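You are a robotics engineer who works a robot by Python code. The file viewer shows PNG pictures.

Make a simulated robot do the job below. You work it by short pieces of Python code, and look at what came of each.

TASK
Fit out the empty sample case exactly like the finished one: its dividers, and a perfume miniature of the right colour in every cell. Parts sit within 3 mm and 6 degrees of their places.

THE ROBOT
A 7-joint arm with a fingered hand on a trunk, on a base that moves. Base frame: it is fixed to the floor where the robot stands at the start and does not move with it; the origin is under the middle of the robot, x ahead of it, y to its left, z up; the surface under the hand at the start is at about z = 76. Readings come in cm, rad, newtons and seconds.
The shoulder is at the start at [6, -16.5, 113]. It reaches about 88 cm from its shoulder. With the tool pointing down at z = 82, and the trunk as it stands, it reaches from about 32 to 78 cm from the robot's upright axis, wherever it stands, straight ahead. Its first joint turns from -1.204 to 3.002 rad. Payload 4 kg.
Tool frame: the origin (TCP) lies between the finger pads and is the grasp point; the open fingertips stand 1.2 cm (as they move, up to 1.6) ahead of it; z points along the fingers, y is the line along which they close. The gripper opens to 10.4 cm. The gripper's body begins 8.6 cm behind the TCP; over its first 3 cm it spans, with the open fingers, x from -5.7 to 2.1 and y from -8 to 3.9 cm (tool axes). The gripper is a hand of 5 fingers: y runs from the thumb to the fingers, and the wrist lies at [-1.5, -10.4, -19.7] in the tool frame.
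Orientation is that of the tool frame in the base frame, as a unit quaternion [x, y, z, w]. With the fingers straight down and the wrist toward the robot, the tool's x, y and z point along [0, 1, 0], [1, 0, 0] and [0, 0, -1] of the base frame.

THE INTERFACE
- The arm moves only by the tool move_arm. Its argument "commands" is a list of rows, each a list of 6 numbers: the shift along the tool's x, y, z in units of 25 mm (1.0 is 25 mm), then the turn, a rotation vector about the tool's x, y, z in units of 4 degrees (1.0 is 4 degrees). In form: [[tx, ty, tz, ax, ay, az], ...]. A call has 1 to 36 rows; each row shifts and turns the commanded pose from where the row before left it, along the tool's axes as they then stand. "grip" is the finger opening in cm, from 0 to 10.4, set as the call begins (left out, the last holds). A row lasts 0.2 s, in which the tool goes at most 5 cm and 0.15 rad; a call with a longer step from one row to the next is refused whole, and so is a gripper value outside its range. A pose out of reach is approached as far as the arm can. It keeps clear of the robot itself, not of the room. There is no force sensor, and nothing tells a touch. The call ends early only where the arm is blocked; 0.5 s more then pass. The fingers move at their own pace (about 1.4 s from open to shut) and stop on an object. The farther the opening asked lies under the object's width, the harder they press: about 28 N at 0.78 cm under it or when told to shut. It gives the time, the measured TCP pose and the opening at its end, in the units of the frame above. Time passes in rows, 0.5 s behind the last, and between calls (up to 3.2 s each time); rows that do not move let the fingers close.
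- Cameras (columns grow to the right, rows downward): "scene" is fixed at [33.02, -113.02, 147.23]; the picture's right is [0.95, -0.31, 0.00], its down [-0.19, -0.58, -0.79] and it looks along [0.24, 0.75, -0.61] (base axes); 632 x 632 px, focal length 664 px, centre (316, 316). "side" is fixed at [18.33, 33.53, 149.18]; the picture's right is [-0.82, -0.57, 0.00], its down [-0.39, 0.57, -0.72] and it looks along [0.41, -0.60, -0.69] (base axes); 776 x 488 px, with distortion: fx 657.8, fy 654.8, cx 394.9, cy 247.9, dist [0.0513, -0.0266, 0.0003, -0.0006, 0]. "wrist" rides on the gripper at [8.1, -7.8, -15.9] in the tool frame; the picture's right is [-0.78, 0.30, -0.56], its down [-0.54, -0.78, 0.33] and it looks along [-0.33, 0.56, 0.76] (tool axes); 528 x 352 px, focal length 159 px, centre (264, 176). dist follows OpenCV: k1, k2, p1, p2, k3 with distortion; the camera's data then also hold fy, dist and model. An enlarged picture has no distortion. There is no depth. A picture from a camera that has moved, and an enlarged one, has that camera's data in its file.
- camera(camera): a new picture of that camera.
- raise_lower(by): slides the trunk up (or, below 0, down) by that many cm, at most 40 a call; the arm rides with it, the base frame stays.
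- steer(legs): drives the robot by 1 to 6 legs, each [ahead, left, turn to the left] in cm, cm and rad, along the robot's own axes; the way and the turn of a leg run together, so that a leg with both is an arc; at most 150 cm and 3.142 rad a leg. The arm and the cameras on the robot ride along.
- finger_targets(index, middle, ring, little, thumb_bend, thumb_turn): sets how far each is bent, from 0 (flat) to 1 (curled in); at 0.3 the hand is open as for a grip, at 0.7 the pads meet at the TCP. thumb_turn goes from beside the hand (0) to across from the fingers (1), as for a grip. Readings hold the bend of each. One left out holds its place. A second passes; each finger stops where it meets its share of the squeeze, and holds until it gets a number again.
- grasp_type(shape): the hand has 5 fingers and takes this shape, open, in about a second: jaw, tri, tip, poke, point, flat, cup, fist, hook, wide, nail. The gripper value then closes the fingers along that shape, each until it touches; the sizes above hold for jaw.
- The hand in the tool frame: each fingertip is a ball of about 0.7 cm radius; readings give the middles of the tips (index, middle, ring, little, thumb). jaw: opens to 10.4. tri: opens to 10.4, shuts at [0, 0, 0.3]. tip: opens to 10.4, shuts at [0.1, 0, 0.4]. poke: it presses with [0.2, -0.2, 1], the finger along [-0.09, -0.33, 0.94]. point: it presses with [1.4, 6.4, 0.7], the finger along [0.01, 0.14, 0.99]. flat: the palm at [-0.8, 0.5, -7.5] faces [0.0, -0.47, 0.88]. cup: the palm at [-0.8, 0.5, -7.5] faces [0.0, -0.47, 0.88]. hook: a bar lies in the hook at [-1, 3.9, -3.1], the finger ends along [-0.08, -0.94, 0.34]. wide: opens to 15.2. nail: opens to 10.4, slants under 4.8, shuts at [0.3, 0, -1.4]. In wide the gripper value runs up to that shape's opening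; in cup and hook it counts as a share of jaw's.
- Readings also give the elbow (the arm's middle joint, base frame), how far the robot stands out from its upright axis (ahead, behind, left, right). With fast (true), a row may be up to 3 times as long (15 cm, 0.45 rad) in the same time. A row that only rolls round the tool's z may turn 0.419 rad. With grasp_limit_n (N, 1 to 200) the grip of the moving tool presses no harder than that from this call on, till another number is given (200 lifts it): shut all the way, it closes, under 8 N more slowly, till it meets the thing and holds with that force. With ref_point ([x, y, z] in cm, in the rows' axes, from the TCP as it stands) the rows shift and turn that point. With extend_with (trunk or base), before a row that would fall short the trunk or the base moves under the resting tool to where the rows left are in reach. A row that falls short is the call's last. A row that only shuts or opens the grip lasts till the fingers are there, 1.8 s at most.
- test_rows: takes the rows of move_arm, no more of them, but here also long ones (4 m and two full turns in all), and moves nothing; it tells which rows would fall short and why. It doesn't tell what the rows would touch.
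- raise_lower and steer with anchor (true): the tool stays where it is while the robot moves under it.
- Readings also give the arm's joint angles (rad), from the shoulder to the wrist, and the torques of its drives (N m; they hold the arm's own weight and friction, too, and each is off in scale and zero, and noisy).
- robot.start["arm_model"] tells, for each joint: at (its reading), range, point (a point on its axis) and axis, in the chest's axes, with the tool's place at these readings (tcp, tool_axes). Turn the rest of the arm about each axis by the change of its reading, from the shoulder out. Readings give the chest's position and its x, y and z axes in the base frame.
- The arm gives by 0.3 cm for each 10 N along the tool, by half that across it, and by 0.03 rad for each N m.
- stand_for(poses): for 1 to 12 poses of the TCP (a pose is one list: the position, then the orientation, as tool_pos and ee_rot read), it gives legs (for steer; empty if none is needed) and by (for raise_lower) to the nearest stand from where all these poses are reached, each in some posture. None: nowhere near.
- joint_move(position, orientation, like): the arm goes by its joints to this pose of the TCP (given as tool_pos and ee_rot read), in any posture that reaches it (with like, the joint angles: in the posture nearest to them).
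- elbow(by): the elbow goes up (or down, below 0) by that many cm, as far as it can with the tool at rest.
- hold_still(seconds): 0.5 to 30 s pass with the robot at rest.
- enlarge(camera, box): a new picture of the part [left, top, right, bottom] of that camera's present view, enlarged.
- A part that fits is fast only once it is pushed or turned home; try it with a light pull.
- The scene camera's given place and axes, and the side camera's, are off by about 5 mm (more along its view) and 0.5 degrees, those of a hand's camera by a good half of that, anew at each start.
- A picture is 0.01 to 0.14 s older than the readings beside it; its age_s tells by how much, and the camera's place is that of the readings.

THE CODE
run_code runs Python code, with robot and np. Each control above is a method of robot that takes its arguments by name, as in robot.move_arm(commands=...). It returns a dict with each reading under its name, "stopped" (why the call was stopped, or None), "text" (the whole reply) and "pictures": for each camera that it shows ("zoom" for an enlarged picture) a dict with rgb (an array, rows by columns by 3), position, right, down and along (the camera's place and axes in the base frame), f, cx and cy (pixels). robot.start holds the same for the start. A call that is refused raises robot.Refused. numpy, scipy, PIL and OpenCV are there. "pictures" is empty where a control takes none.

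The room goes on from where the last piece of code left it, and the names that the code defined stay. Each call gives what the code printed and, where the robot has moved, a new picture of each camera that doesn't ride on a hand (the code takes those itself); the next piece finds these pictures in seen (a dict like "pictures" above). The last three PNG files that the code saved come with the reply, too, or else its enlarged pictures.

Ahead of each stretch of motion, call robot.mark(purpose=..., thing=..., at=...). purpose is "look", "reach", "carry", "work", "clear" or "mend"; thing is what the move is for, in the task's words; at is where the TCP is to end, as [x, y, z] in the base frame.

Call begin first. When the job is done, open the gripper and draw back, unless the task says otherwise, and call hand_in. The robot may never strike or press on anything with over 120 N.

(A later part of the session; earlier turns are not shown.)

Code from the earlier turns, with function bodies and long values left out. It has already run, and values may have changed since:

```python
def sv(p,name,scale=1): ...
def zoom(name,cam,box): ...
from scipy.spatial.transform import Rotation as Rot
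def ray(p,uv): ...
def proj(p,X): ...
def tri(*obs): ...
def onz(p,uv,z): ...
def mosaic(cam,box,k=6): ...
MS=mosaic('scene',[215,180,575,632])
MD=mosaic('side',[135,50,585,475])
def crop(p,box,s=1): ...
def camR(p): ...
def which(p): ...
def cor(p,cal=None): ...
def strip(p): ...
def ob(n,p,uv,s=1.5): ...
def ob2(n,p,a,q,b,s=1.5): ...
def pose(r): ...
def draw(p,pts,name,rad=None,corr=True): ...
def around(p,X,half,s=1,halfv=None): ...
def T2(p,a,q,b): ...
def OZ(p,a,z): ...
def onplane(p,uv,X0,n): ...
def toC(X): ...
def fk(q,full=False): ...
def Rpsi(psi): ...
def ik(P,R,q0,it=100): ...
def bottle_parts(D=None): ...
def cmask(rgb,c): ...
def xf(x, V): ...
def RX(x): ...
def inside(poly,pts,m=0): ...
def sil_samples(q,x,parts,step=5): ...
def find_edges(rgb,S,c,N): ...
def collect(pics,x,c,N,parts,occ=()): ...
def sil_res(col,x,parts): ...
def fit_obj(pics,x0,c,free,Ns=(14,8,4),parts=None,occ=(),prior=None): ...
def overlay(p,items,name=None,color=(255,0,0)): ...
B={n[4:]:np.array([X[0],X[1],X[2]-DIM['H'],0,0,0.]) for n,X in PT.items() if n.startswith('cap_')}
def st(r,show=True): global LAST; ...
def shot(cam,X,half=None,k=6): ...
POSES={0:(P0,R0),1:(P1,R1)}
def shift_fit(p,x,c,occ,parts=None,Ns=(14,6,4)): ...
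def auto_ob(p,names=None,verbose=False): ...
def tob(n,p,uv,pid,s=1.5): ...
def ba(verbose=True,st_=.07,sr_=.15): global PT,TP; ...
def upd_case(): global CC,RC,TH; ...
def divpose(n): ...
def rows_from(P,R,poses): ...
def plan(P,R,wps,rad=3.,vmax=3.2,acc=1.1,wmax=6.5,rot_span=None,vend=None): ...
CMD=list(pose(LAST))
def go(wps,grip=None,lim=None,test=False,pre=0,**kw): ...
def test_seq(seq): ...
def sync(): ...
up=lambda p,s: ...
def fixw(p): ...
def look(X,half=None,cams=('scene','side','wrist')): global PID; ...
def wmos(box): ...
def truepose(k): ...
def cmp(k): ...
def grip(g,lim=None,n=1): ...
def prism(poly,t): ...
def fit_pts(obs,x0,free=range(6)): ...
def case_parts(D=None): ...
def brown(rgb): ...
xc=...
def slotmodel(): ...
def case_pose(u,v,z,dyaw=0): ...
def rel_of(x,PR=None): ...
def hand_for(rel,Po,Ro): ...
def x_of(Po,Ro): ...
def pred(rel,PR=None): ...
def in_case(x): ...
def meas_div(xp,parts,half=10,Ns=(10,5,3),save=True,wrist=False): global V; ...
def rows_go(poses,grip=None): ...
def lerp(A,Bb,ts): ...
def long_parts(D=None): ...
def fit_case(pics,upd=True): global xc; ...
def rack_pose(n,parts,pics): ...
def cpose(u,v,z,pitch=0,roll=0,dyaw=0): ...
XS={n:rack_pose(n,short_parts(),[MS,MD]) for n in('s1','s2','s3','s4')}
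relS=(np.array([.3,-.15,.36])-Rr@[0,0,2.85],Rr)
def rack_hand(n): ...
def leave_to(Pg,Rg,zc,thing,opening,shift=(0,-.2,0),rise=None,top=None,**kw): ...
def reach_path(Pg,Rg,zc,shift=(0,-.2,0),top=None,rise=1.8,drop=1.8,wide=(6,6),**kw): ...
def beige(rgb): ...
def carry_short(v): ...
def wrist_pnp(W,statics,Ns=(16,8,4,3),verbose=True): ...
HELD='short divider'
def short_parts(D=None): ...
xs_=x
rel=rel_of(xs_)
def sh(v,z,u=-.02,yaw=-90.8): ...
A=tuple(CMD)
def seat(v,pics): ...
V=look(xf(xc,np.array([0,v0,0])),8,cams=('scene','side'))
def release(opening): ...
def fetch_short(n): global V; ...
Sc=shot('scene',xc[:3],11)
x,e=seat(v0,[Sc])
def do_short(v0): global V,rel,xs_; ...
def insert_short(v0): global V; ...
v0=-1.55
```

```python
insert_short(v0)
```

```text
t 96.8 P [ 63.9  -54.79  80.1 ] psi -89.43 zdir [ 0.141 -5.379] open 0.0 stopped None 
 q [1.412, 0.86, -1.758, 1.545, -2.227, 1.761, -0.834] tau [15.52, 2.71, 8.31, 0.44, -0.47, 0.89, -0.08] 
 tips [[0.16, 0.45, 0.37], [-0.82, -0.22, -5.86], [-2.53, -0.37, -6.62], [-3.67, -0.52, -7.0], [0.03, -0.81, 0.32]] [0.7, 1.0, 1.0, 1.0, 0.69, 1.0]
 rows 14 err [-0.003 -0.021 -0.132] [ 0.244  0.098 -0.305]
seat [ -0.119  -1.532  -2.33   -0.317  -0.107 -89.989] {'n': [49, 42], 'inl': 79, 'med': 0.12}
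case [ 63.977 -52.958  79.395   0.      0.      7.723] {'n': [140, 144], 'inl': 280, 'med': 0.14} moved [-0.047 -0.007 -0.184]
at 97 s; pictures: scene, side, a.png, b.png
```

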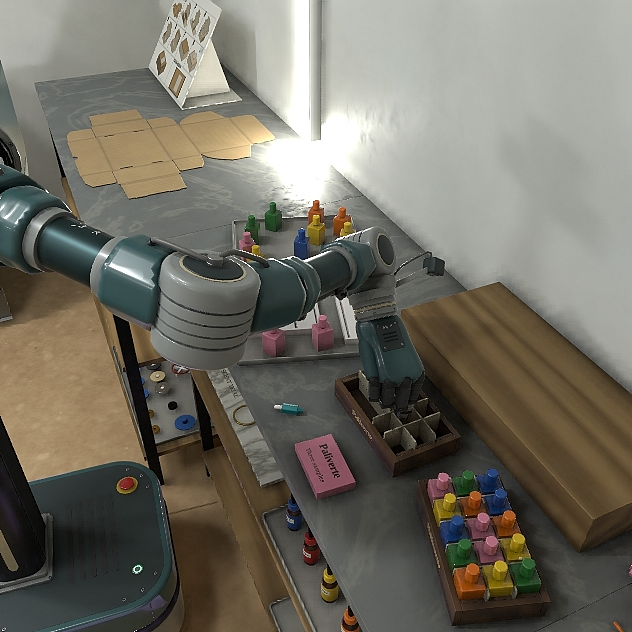

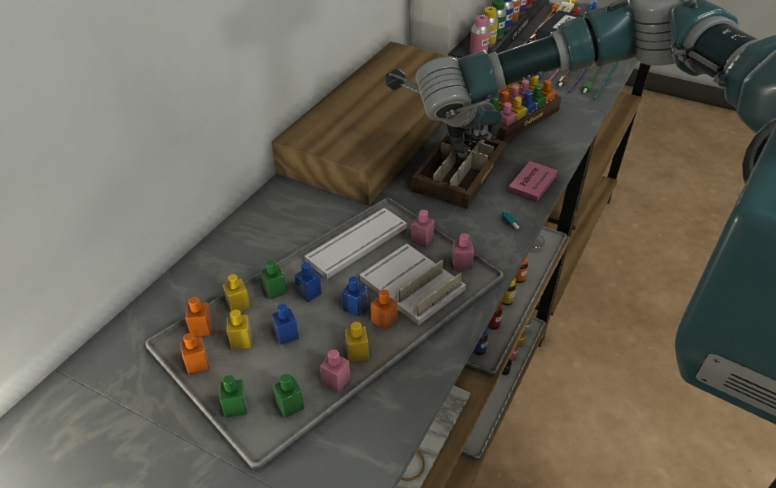

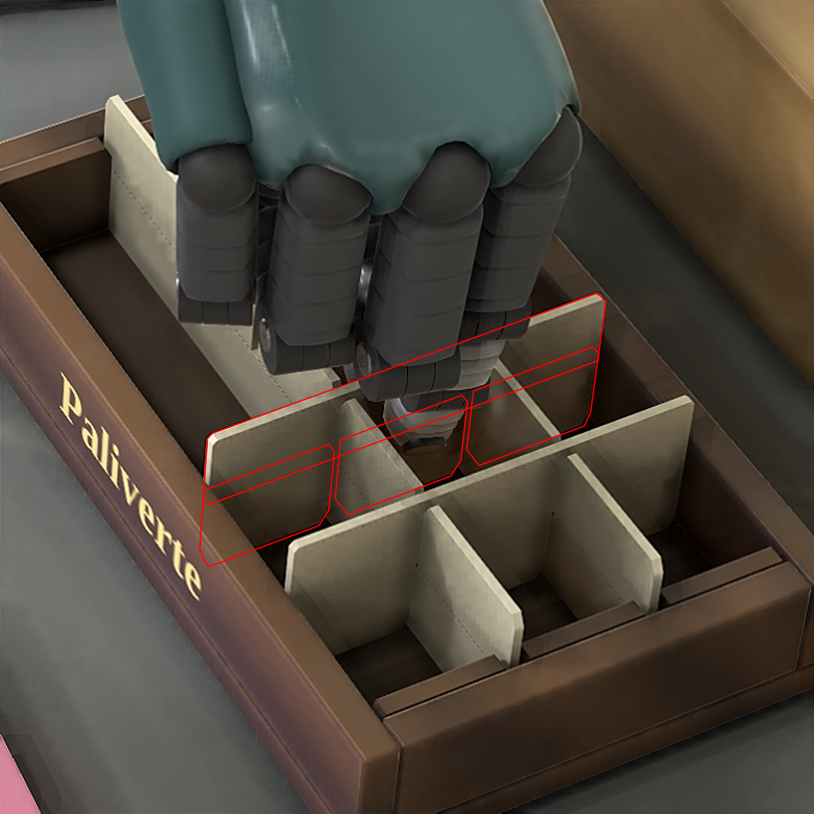

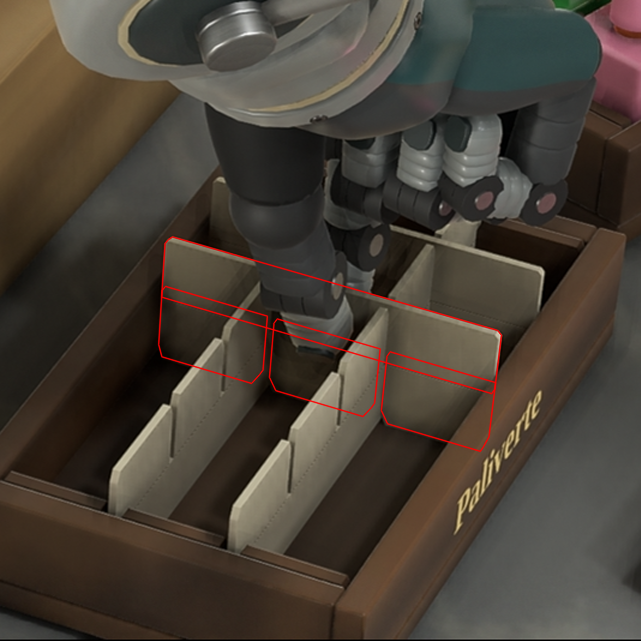

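```python
_go=go
def go(wps,grip=None,lim=None,test=False,**kw):
    poses=plan(CMD[0],CMD[1],wps,**kw)
    t=robot.test_rows(commands=rows_from(CMD[0],CMD[1],poses))['text']
    if test:print(len(poses),t);return
    assert t.startswith('every row'),t
    return _go(wps,grip=grip,lim=lim,**kw)
Rr=Rpsi(0).T@Rot.from_rotvec(np.radians([0,5,0])).as_matrix()@Rot.from_rotvec([0,0,np.radians(6.3)]).as_matrix()
relS=(np.array([.3,-.17,.36])-Rr@[0,0,2.85],Rr)
release(0.9);fetch_short('s2')
```

```text
t 98.8 P [ 63.73 -54.74  80.07] psi -89.43 zdir [ 0.027 -5.379] open 0.71 stopped None 
 q [1.41, 0.86, -1.758, 1.546, -2.229, 1.761, -0.833] tau [15.78, 1.51, 8.82, 0.34, -0.61, 0.69, -0.04] 
 tips [[0.11, 1.12, 0.47], [-0.77, -0.47, -4.94], [-2.45, -0.78, -5.74], [-3.74, -0.87, -6.36], [-0.01, -1.23, 0.32]] [0.65, 0.94, 0.96, 0.97, 0.66, 1.0]
t 103.6 P [ 53.29 -24.36  79.69] psi -17.65 zdir [ 4.74  -1.637] open 0.71 stopped None 
 q [1.419, 0.559, -1.925, 2.196, -2.592, 1.66, -1.059] tau [13.47, 1.18, 7.75, 1.28, -0.77, 0.46, -0.02] 
 tips [[0.11, 1.12, 0.47], [-0.79, -0.38, -4.7], [-2.54, -0.68, -5.59], [-3.7, -0.85, -6.21], [-0.01, -1.23, 0.32]] [0.65, 0.93, 0.95, 0.96, 0.66, 1.0]
 rows 22 err [-0.07  -0.002 -0.061] [-0.122  0.018 -0.28 ]
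at 104 s; pictures: scene, side, a.png, b.png, c.png
```

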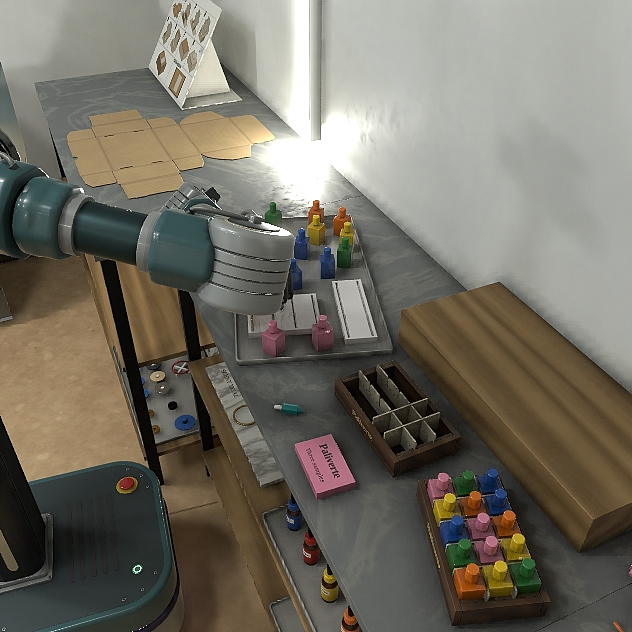

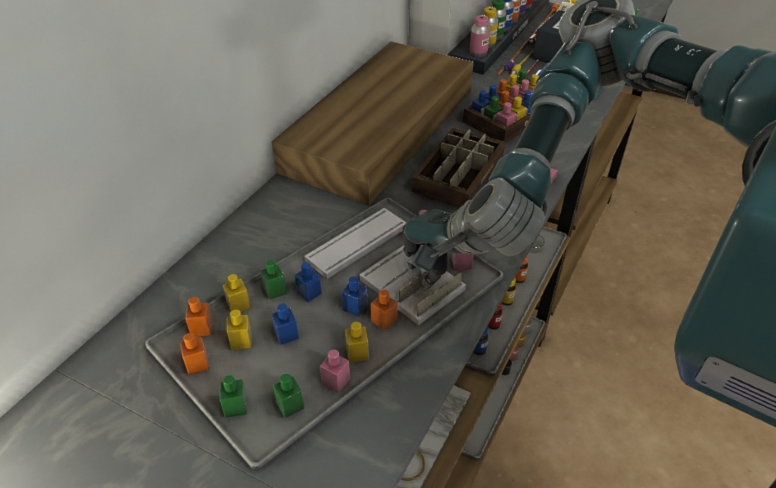

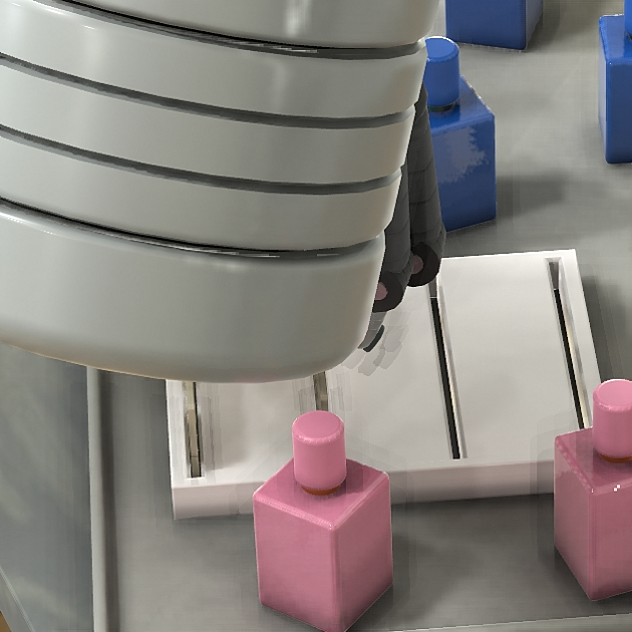

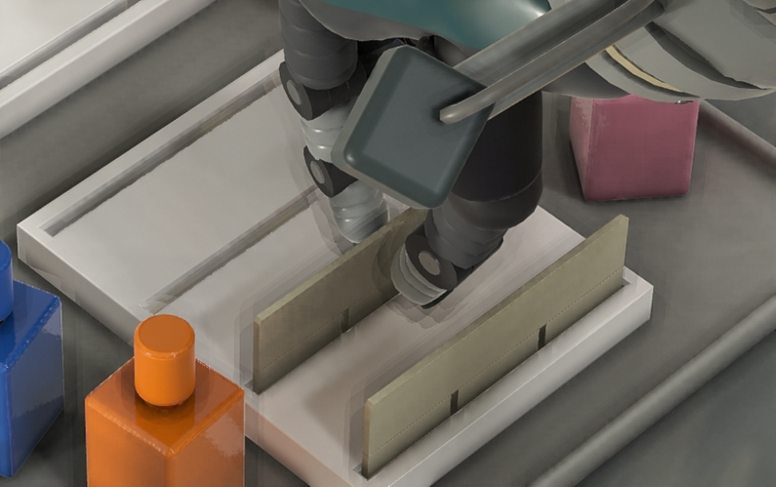

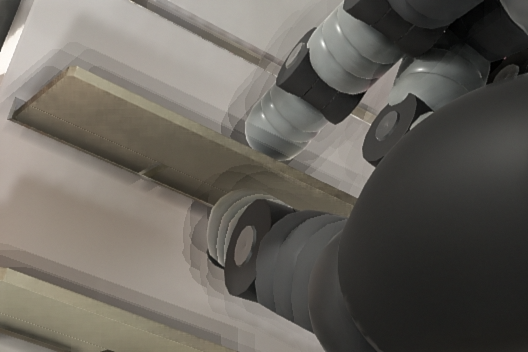

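```python
fit_case([shot('scene',xc[:3],11)])
v0=1.53
e,info=do_short(v0)
```

```text
case [ 63.969 -52.956  79.395   0.      0.      7.757] {'n': [434], 'inl': 434, 'med': 0.27} moved [-0.007  0.003  0.035]
t 105.2 P [ 53.31 -24.39  79.68] psi -17.59 zdir [ 4.904 -1.66 ] open 0.0 stopped None 
 q [1.419, 0.559, -1.925, 2.196, -2.592, 1.662, -1.059] tau [13.79, 0.58, 8.15, 1.47, -0.69, 0.55, -0.03] 
 tips [[0.21, 0.44, 0.42], [-0.73, -0.27, -4.99], [-2.4, -0.77, -5.92], [-3.66, -0.83, -6.58], [0.02, -0.75, 0.32]] [0.7, 0.95, 0.97, 0.98, 0.69, 1.0]
t 110.7 P [ 63.47 -51.69  84.49] psi -88.39 zdir [ 0.069 -4.922] open 0.0 stopped None 
 q [1.473, 0.846, -1.716, 1.63, -2.18, 1.876, -0.824] tau [15.64, 1.8, 9.32, 0.45, -0.6, 0.72, -0.03] 
 tips [[0.21, 0.44, 0.42], [-0.82, -0.17, -5.77], [-2.46, -0.41, -6.58], [-3.78, -0.51, -7.04], [0.02, -0.75, 0.32]] [0.68, 1.0, 1.0, 1.0, 0.69, 1.0]
 rows 24 err [ 0.004 -0.105  0.022] [0.07  0.071 0.145]
hover [ -0.049   1.678   1.886   0.647   0.318 -89.97 ] {'n': [120, 114], 'inl': 207, 'med': 0.28}
at 111 s; pictures: scene, side, a.png, b.png
```

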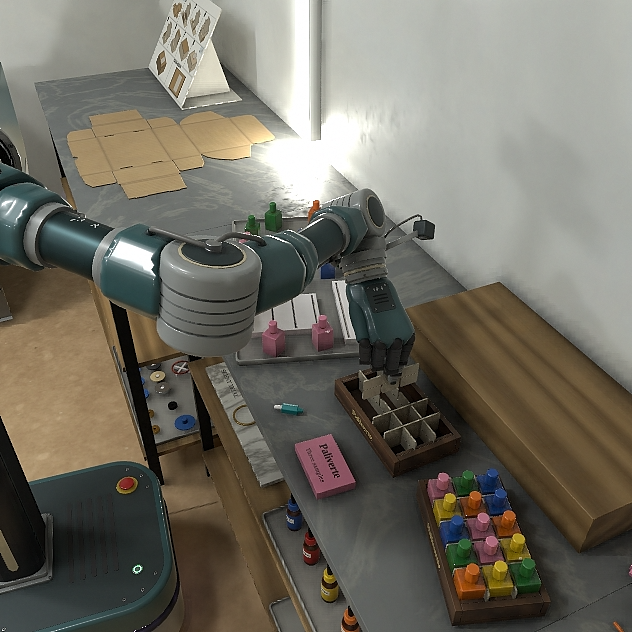

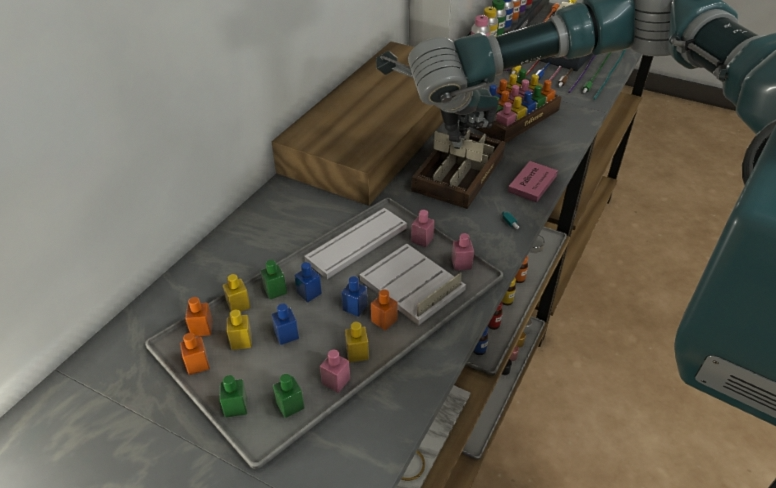

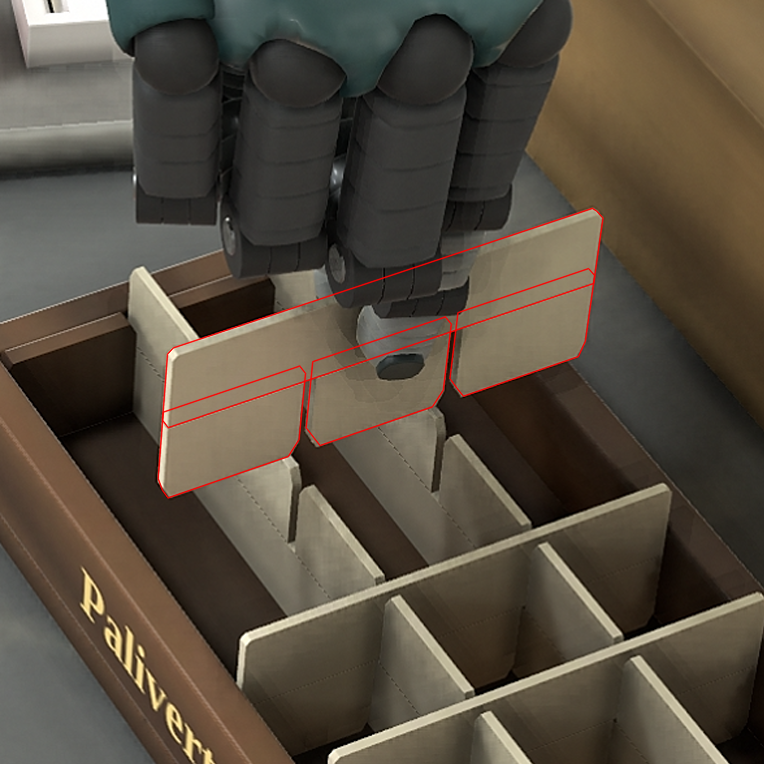

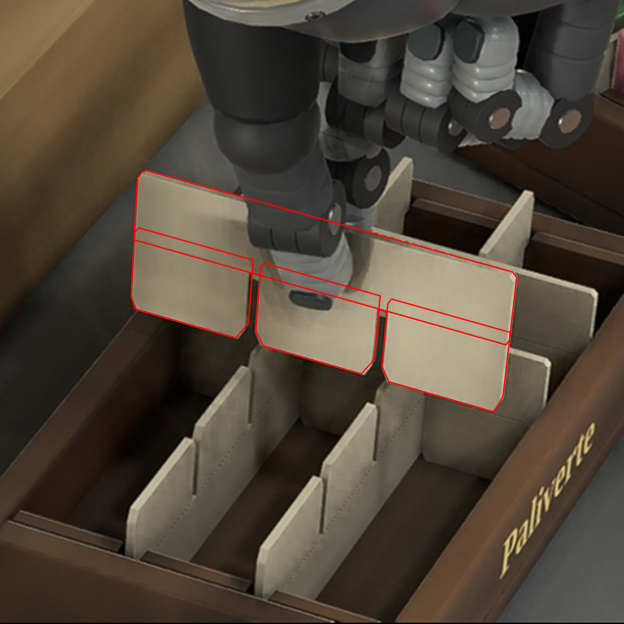

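```python
insert_short(v0)
```

```text
t 114.1 P [ 63.58 -51.57  80.27] psi -89.10 zdir [ 0.388 -5.604] open 0.0 stopped None 
 q [1.403, 0.815, -1.742, 1.578, -2.22, 1.815, -0.778] tau [15.63, 2.36, 8.77, 0.55, -0.65, 0.65, -0.02] 
 tips [[0.21, 0.44, 0.42], [-0.82, -0.17, -5.77], [-2.46, -0.41, -6.58], [-3.78, -0.51, -7.04], [0.02, -0.75, 0.32]] [0.68, 1.0, 1.0, 1.0, 0.69, 1.0]
 rows 14 err [0.069 0.12  0.016] [-0.012  0.089 -0.197]
seat [  0.021   1.583  -2.319  -0.205   0.182 -90.447] {'n': [57, 44], 'inl': 92, 'med': 0.08}
case [ 63.975 -52.962  79.395   0.      0.      7.739] {'n': [173, 182], 'inl': 353, 'med': 0.09} moved [ 0.005 -0.007 -0.019]
at 115 s; pictures: scene, side, a.png, b.png
```

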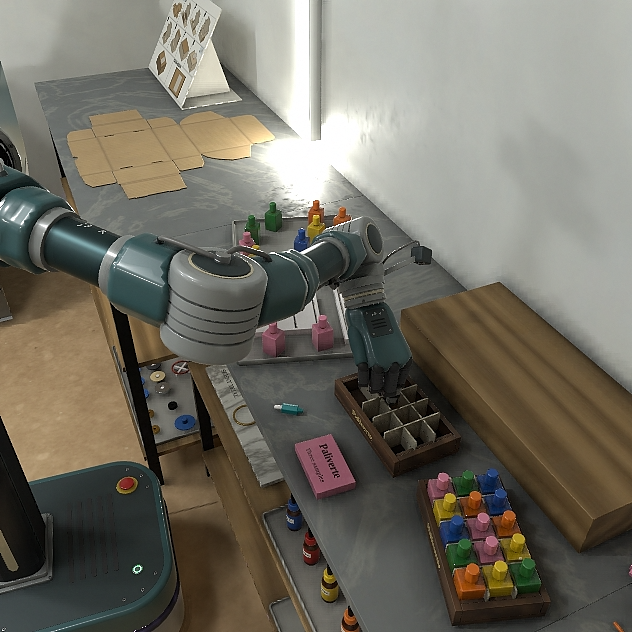

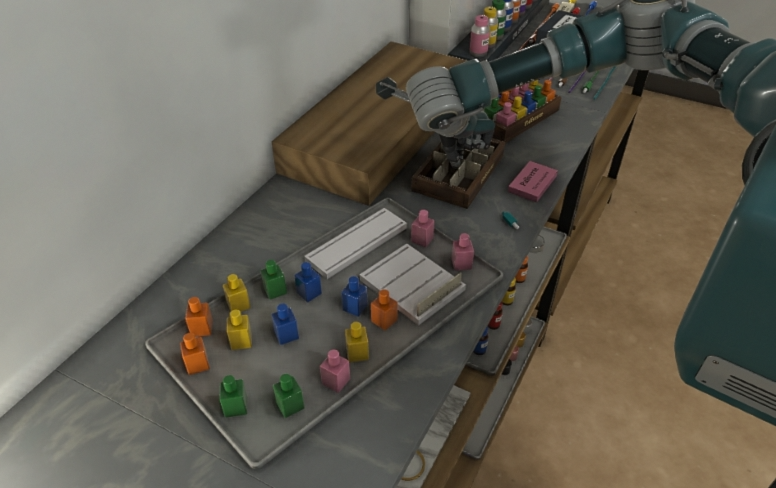

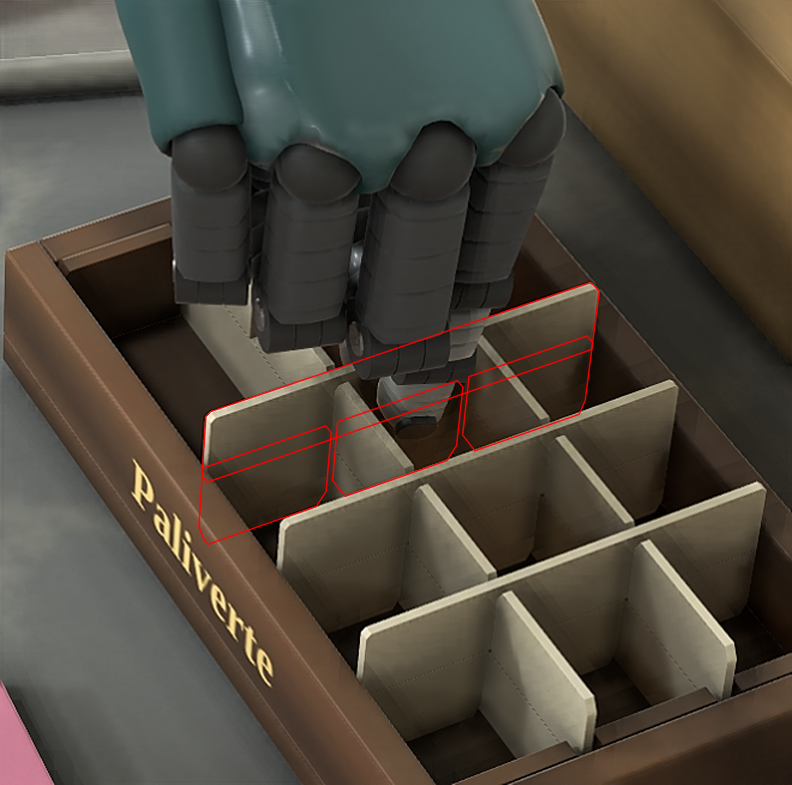

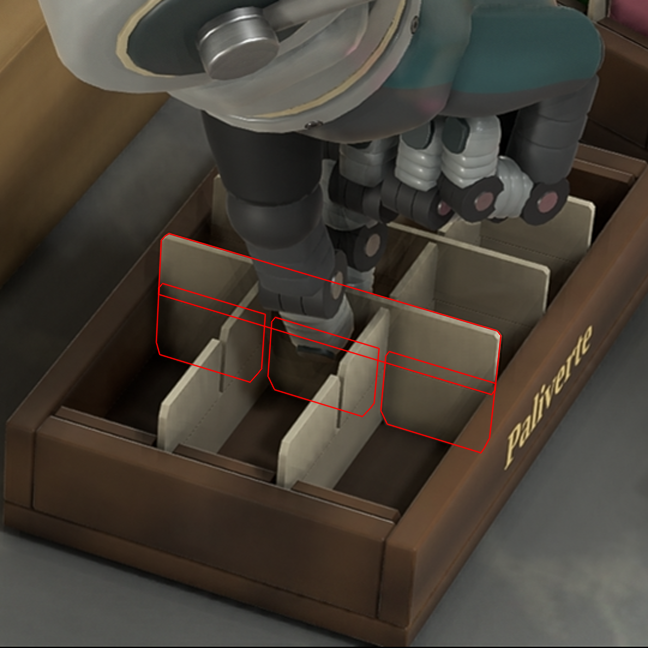

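```python
release(0.9);fetch_short('s1')
Ph,Rh,wps,a=carry_short(4.6);go(wps,test=True,**a)
```

```text
t 116.3 P [ 63.58 -51.57  80.3 ] psi -89.10 zdir [ 0.388 -5.604] open 1.09 stopped None 
 q [1.403, 0.815, -1.742, 1.58, -2.22, 1.815, -0.778] tau [15.73, 2.21, 8.8, 0.4, -0.58, 0.72, -0.02] 
 tips [[0.17, 1.16, 0.4], [-0.89, -0.47, -4.79], [-2.46, -0.82, -5.71], [-3.69, -0.81, -6.3], [-0.05, -1.17, 0.22]] [0.65, 0.94, 0.96, 0.97, 0.66, 1.0]
t 121.1 P [ 49.62 -23.65  79.73] psi -17.50 zdir [ 4.768 -1.471] open 1.08 stopped None 
 q [1.468, 0.49, -2.028, 2.278, -2.571, 1.712, -0.902] tau [13.17, 1.16, 7.14, 1.61, -0.7, 0.6, 0.0] 
 tips [[0.17, 1.16, 0.4], [-0.79, -0.39, -4.64], [-2.49, -0.67, -5.52], [-3.58, -0.87, -6.18], [-0.01, -1.38, 0.31]] [0.65, 0.93, 0.95, 0.96, 0.66, 1.0]
 rows 22 err [-0.112 -0.035 -0.014] [ 0.031 -0.005 -0.037]
24 every row is in reach
fingertips at the last pose, as now bent (base frame): [[63.2, -49.8, 84.1], [62.3, -47.8, 89.1], [60.5, -47.4, 89.8], [59.4, -47.3, 90.5], [63.0, -47.3, 84.0]]
at 122 s; pictures: scene, side, a.png, b.png, c.png
```

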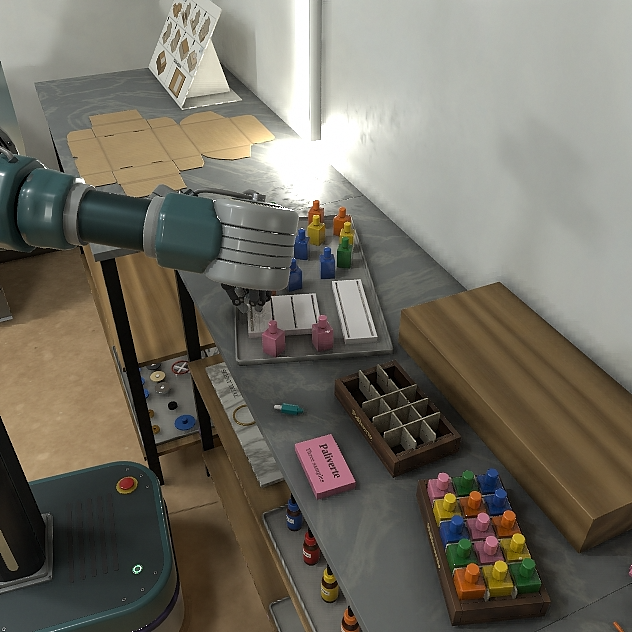

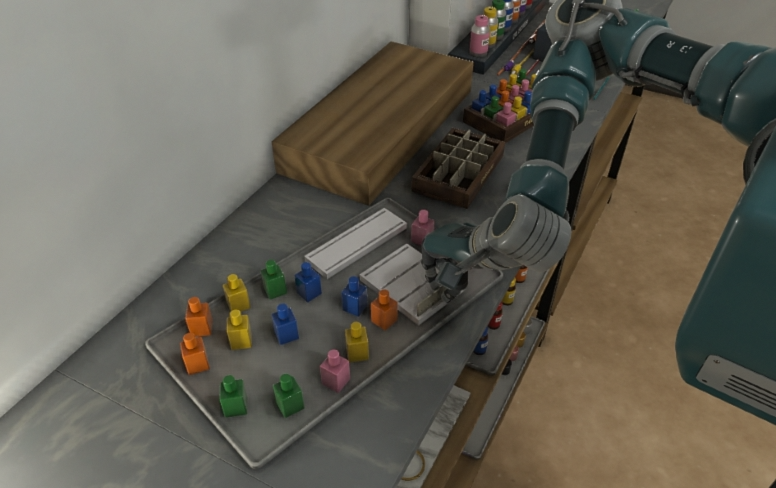

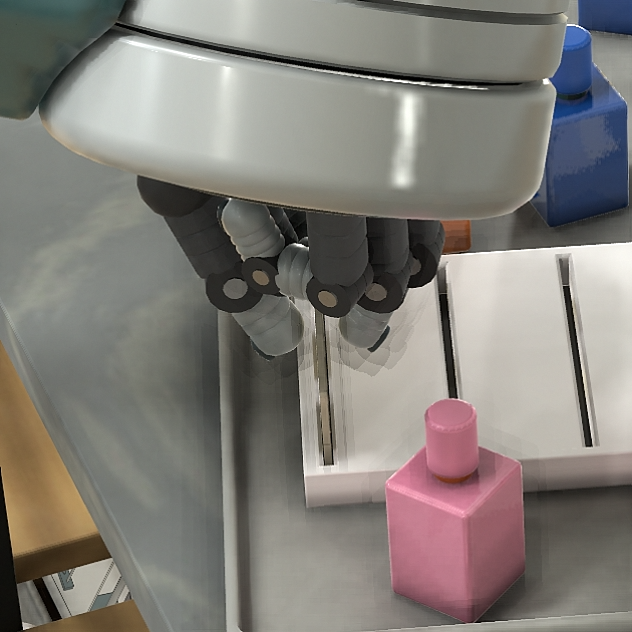

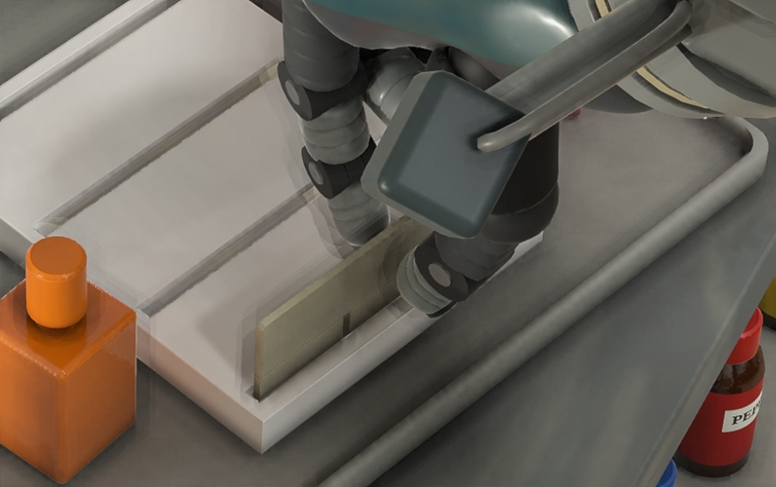

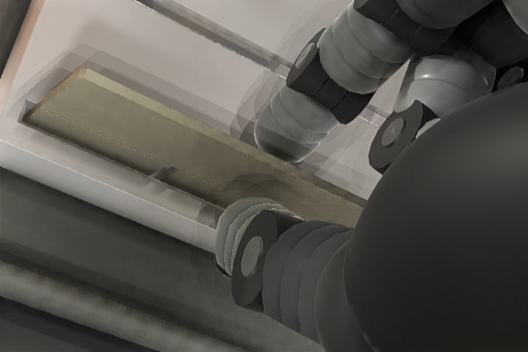

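```python
v0=4.6
def carry_short(v):
    Ph,Rh=hand_for(relS,*cpose(0,v-.12,1.85,0,0,-90))
    wps=[CMD[0]+[0,0,9.5],Ph+[0,0,3.5],(Ph,Rh)];a=dict(rad=[(5.5,5),(7,3)],rot_span=(7,2),vmax=2.8,acc=.8)
    return Ph,Rh,wps,a
e,info=do_short(v0)
```

```text
t 122.9 P [ 49.64 -23.62  79.69] psi -17.59 zdir [ 4.769 -1.475] open 0.03 stopped None 
 q [1.466, 0.49, -2.028, 2.276, -2.571, 1.712, -0.902] tau [13.09, 0.78, 7.43, 1.56, -0.65, 0.66, -0.04] 
 tips [[0.14, 0.47, 0.36], [-0.85, -0.42, -5.09], [-2.49, -0.75, -5.92], [-3.65, -0.76, -6.43], [0.01, -0.76, 0.2]] [0.7, 0.96, 0.97, 0.98, 0.69, 1.0]
t 128.0 P [ 63.14 -48.58  84.39] psi -88.39 zdir [-0.044 -5.038] open 0.0 stopped None 
 q [1.686, 0.745, -2.026, 1.648, -1.981, 1.763, -0.674] tau [16.46, -0.19, 8.62, -0.23, -0.59, 0.74, 0.0] 
 tips [[0.14, 0.47, 0.36], [-0.78, -0.29, -5.85], [-2.49, -0.38, -6.51], [-3.72, -0.45, -7.05], [0.01, -0.76, 0.2]] [0.7, 1.0, 1.0, 1.0, 0.69, 1.0]
 rows 24 err [ 0.064  0.088 -0.078] [-0.046  0.184  0.159]
hover [ -0.012   4.698   1.973   0.968   0.072 -89.273] {'n': [150, 110], 'inl': 229, 'med': 0.28}
at 129 s; pictures: scene, side, a.png, b.png
```

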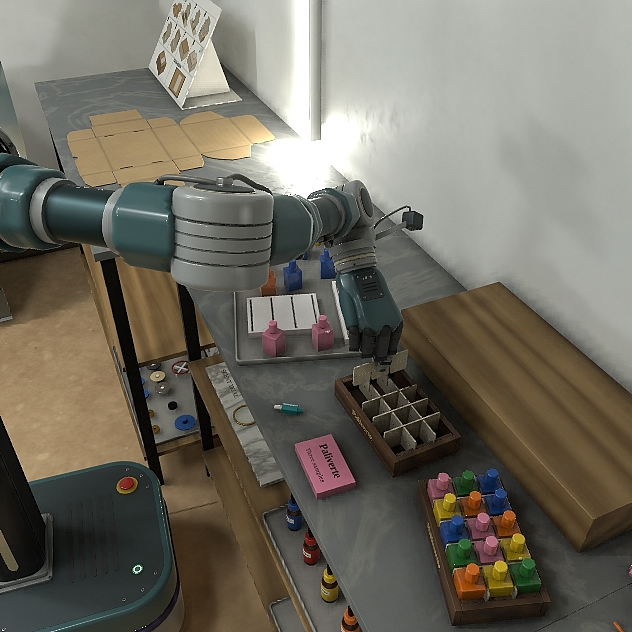

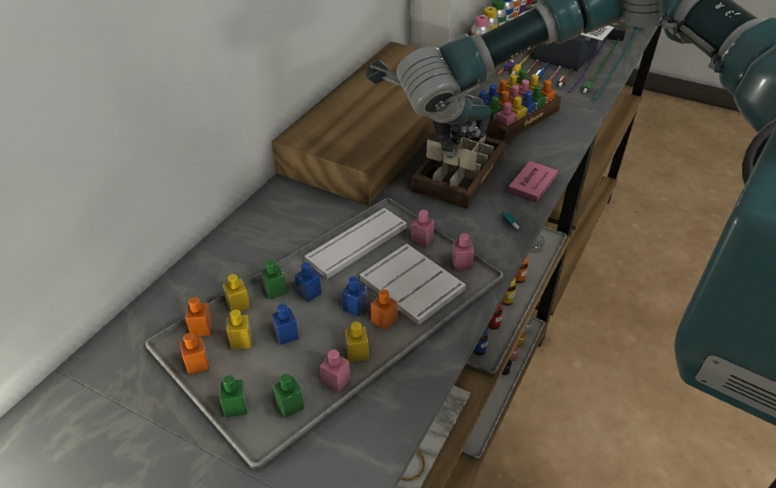

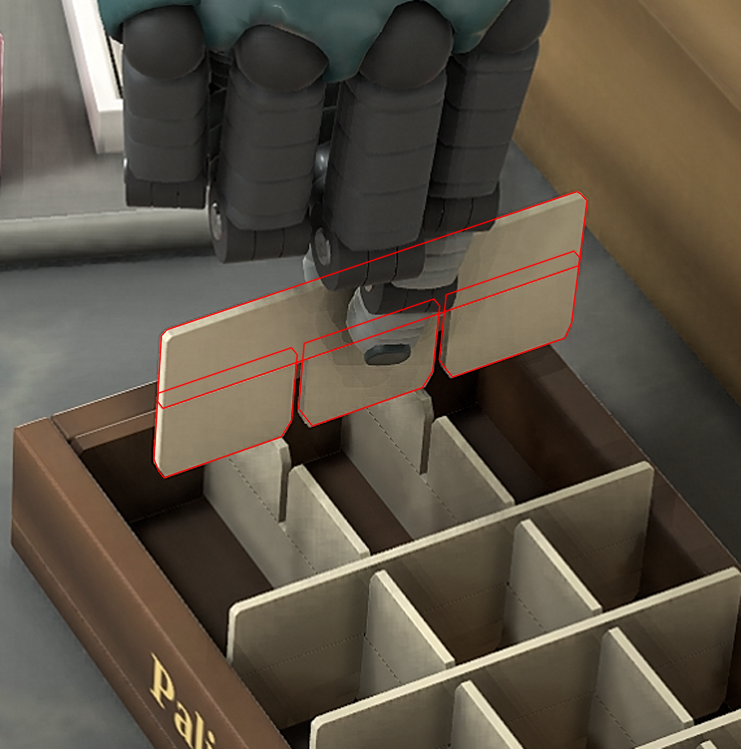

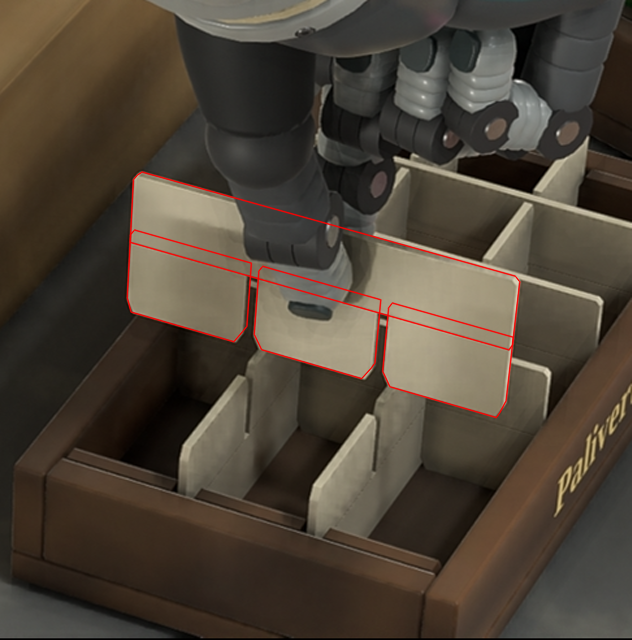

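```python
insert_short(v0)
```

```text
t 131.6 P [ 63.03 -48.63  80.18] psi -89.90 zdir [ 0.235 -5.721] open 0.0 stopped None 
 q [1.627, 0.7, -2.075, 1.592, -1.995, 1.703, -0.616] tau [16.18, 0.77, 7.89, -0.31, -0.57, 0.74, -0.02] 
 tips [[0.14, 0.47, 0.36], [-0.78, -0.29, -5.85], [-2.49, -0.38, -6.51], [-3.72, -0.45, -7.05], [0.01, -0.76, 0.2]] [0.7, 1.0, 1.0, 1.0, 0.69, 1.0]
 rows 14 err [-0.054  0.077  0.01 ] [ 0.223 -0.044 -0.287]
seat [ -0.031   4.765  -2.312   2.934   0.284 -90.388] {'n': [50, 58], 'inl': 93, 'med': 0.18}
case [ 63.945 -52.954  79.395   0.      0.      8.021] {'n': [169, 183], 'inl': 349, 'med': 0.18} moved [-0.029  0.012  0.282]
at 132 s; pictures: scene, side, a.png, b.png
```

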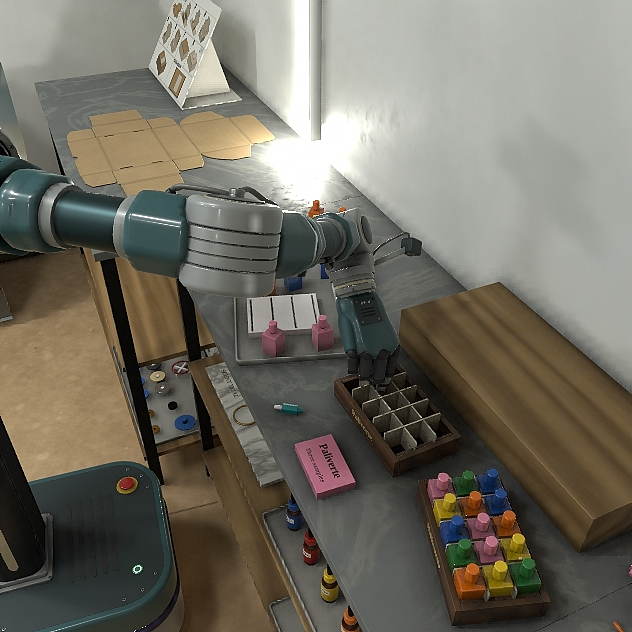

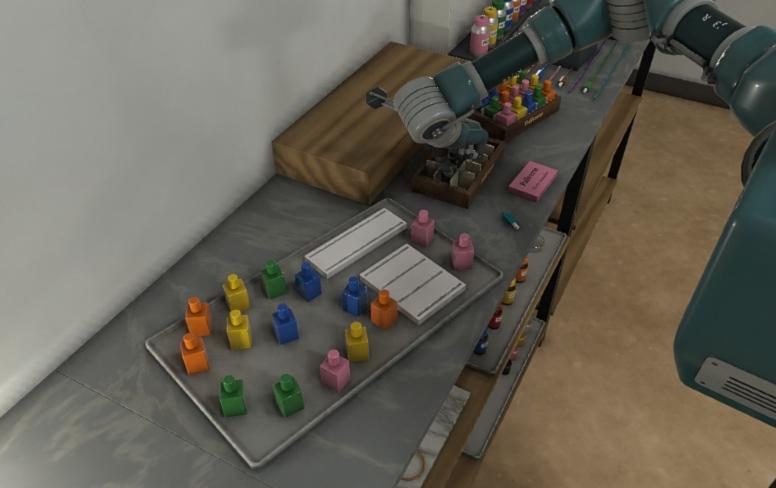

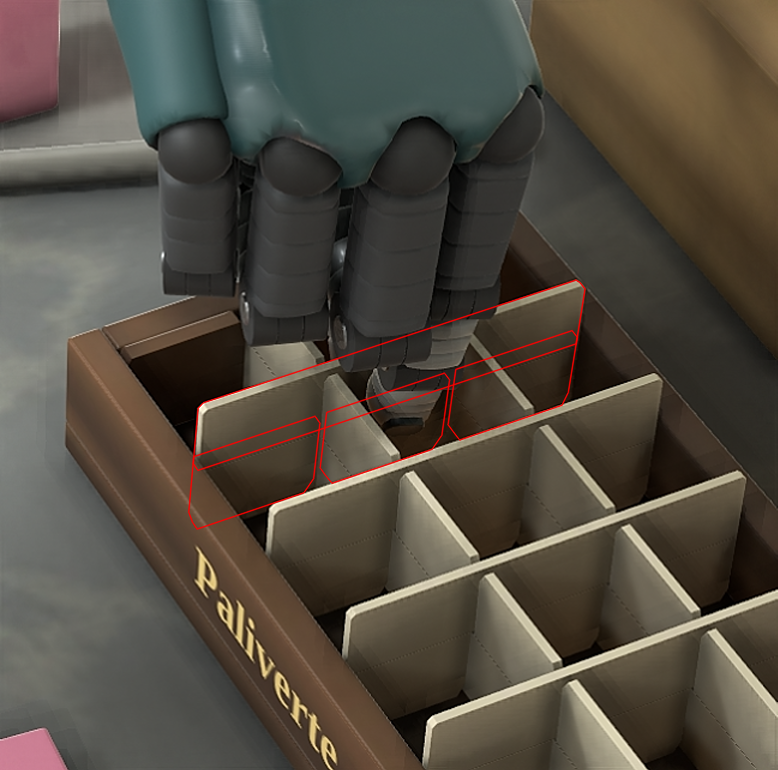

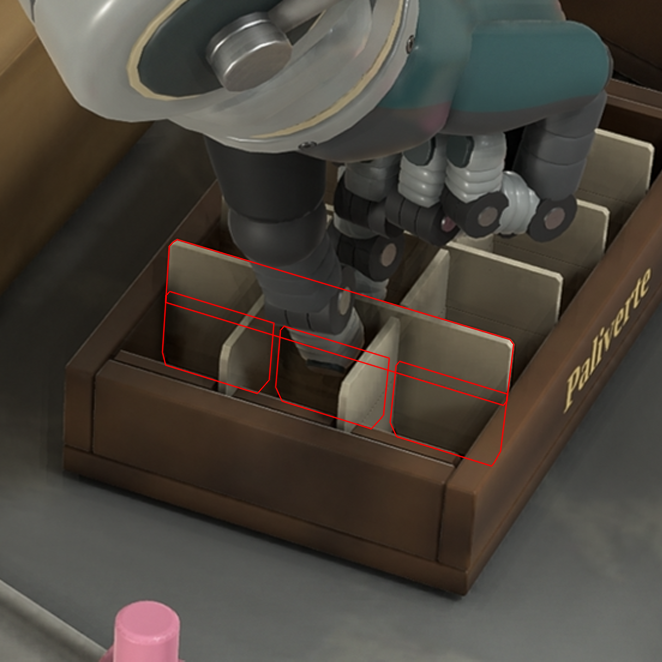

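```python
zs=[]
for n in B:
    x,info,_=fit_obj([MS,MD],B[n],n[0],[0,1,2,5],Ns=(5,4),occ=[B[k] for k in B if k!=n]);zs.append(x[2]);B[n]=x
zf=np.median(zs);print(np.round(zs,2))
for n in B:
    B[n][2]=zf;B[n],info,_=fit_obj([MS,MD],B[n],n[0],[0,1,5],Ns=(4,),occ=[B[k] for k in B if k!=n]);print(n,B[n],info)
PLAN=['pgb','yob','bpo','gpy','oyg']
def cell(r,c): return (c-1)*3.07,(2-r)*3.07
HP=5.17;PB=np.array([.27,-.14,.36])
def grasp_pose(n,psi):
    R=Rot.from_rotvec([0,0,np.radians(psi)]).as_matrix()@Rot.from_rotvec(np.radians([0,-2,0])).as_matrix()@Rpsi(0)
    return B[n][:3]+[0,0,HP]-R@PB,R
print(np.degrees(grasp_pose('g3',0)[1][:2,2]))
for n in B:
    out=[]
    base=(B[n][5]-45+20)%90-20
    for psi in (base-90,base-10,base,base+10):
        if psi<-62:continue
        P,R=grasp_pose(n,psi)
        t=robot.test_rows(commands=rows_from(CMD[0],CMD[1],[(np.array([63,-45,90.]),Rpsi(-37)),(P+[0,0,8],R),(P,R)]))['text']
        out.append('%.0f:%s'%(psi,'ok' if t.startswith('every') else t[17:70]))
    print(n,out)
```

```text
[76.58 76.59 76.58 76.59 76.58 76.58 76.6  76.59 76.59 76.6  76.61 76.59 76.63 76.61 76.58]
b1 [ 64.011  -6.245  76.591   0.      0.    -31.277] {'n': [74, 105], 'inl': 170, 'med': 0.38}
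b2 [ 59.354 -15.803  76.591   0.      0.      7.455] {'n': [79, 92], 'inl': 167, 'med': 0.33}
g1 [61.445  6.119 76.591  0.     0.    44.191] {'n': [87, 101], 'inl': 182, 'med': 0.35}
g2 [ 55.988   2.076  76.591   0.      0.    -24.114] {'n': [51, 131], 'inl': 165, 'med': 0.42}
g3 [ 71.054 -11.609  76.591   0.      0.    -28.235] {'n': [70, 90], 'inl': 155, 'med': 0.35}
o1 [ 70.325   4.297  76.591   0.      0.    -34.448] {'n': [51, 116], 'inl': 142, 'med': 0.35}
o2 [74.522 -0.369 76.591  0.     0.    40.348] {'n': [65, 90], 'inl': 149, 'med': 0.3}
o3 [ 54.41  -16.174  76.591   0.      0.     -6.139] {'n': [79, 124], 'inl': 192, 'med': 0.39}
p1 [ 51.282 -32.507  76.591   0.      0.    -49.208] {'n': [120, 97], 'inl': 193, 'med': 0.51}
p2 [ 59.314 -33.6    76.591   0.      0.      5.197] {'n': [117, 117], 'inl': 228, 'med': 0.54}
p3 [53.553 -4.081 76.591  0.     0.     2.504] {'n': [72, 129], 'inl': 182, 'med': 0.54}
y1 [ 68.375  -1.85   76.591   0.      0.    -44.987] {'n': [89, 99], 'inl': 173, 'med': 0.45}
y2 [ 73.407  -6.413  76.591   0.      0.    -26.664] {'n': [68, 94], 'inl': 140, 'med': 0.53}
y3 [54.026 -9.342 76.591  0.     0.    45.289] {'n': [89, 116], 'inl': 182, 'med': 0.46}
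b3 [ 66.622 -14.132  76.591   0.      0.    -12.76 ] {'n': [94, 50], 'inl': 134, 'med': 0.28}
[2. 0.]
b1 ['4:ok', '14:ok', '24:ok']
b2 ['-38:ok', '42:ok', '52:ok', '62:ok']
g1 ['-11:ok', '-1:ok', '9:ok']
g2 ['11:ok', '21:ok', '31:ok']
g3 ['7:ok', '17:ok', '27:ok']
o1 ['1:ok', '11:ok', '21:ok']
o2 ['-15:ok', '-5:ok', '5:ok']
o3 ['-51:ok', '29:ok', '39:ok', '49:ok']
p1 ['-14:ok', '-4:ok', '6:ok']
p2 ['-40:ok', '40:ok', '50: row 2, 3 (row 2: joint 7 at its end (1 is at the sho', '60: row 2, 3 (row 2: joint 7 at its end (1 is at the sho']
p3 ['-42:ok', '38:ok', '48:ok', '58:ok']
y1 ['-10:ok', '0:ok', '10:ok']
y2 ['8:ok', '18:ok', '28:ok']
y3 ['-10:ok', '0:ok', '10:ok']
b3 ['-58:ok', '22:ok', '32:ok', '42:ok']
at 132 s; pictures: scene, side
```

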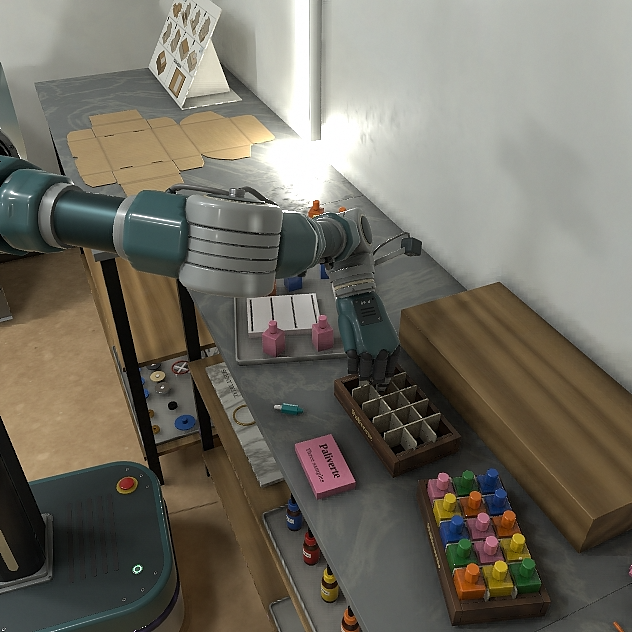

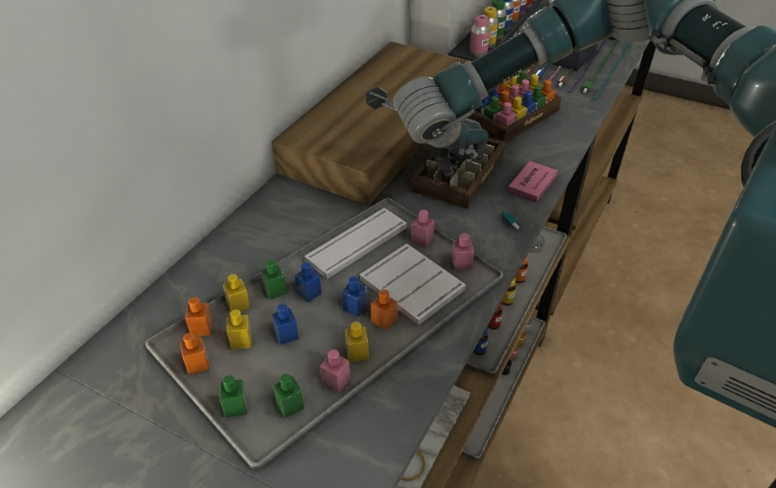

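```python
NAME={'g':'green','o':'orange','y':'yellow','b':'blue','p':'pink'}
TRAY=set(B);DONE={}
def fetch_bottle(n,psi,opening=None,rise=1.6,zc=86.3):
    global V
    Pg,Rg=grasp_pose(n,psi);P=CMD[0]
    robot.mark(purpose='reach',thing=NAME[n[0]]+' perfume miniature',at=[float(v) for v in Pg])
    wps=[[P[0],P[1],zc+.6],[Pg[0],Pg[1],zc+.6],(Pg,Rg)]
    go(wps,grip=opening,rad=[(zc+.6-P[2]-rise,6),(5,zc+.6-Pg[2]-2.3)],rot_span=(rise+1,4),vend=(1.5,.9),vmax=3.6)
    return check_grasp(n)
def check_grasp(n):
    global V
    V=look(B[n][:3]+[0,0,4],cams=('side',));V['wrist']=wmos([260,195,350,280])
    W=V['wrist'];P,R=POSES[PID];occ=[]
    x,info,_=fit_obj([W],B[n],n[0],[0,1],Ns=(20,10,5,3));d=(xf(x,np.array([0,0,HP]))-P)@R
    print('cap in tool',d,'want',[.18,-.10,.37],info)
    overlay(up(W,1.5),[(x,None)],'b.png');overlay(V['side'],[(B[n],None)],'a.png')
    return d,info
robot.mark(purpose='clear',thing='short divider',at=[float(v) for v in CMD[0]+[0,0,2]])
A=tuple(CMD);rows_go([A,A]+lerp(A,(A[0]+[0,0,2.],A[1]),[.2,.6,1]),grip=.9)
d,info=fetch_bottle('g3',17,2.4,rise=.3)
```

```text
t 134.6 P [ 63.19 -48.7   82.12] psi -89.90 zdir [ 0.235 -5.721] open 0.85 stopped None 
 q [1.662, 0.714, -2.063, 1.614, -1.979, 1.733, -0.632] tau [16.54, -0.49, 8.26, -0.35, -0.5, 0.82, -0.04] 
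 tips [[0.07, 1.15, 0.39], [-0.86, -0.43, -4.79], [-2.53, -0.66, -5.53], [-3.59, -0.82, -6.21], [0.02, -1.23, 0.25]] [0.65, 0.93, 0.95, 0.96, 0.66, 1.0]
 rows 5 err [ 0.106  0.007 -0.05 ] [ 0.223 -0.044 -0.287]
t 139.9 P [ 71.23 -11.74  82.02] psi 16.99 zdir [1.851 0.768] open 2.31 stopped None 
 q [1.621, 0.255, -1.99, 1.459, -2.183, 0.838, -1.861] tau [18.59, 0.38, 9.73, -0.72, -0.6, -0.1, -0.01] 
 tips [[-0.05, 1.74, 0.38], [-0.94, -0.39, -4.8], [-2.53, -0.66, -5.53], [-3.59, -0.82, -6.21], [0.01, -2.05, 0.3]] [0.61, 0.93, 0.95, 0.96, 0.61, 1.0]
 rows 25 err [-0.025  0.09  -0.105] [ 0.183  0.062 -0.003]
cap in tool [ 0.151 -0.201  0.273] want [0.18, -0.1, 0.37] {'n': [18], 'inl': 18, 'med': 0.32}
at 140 s; pictures: scene, side, b.png, a.png
```

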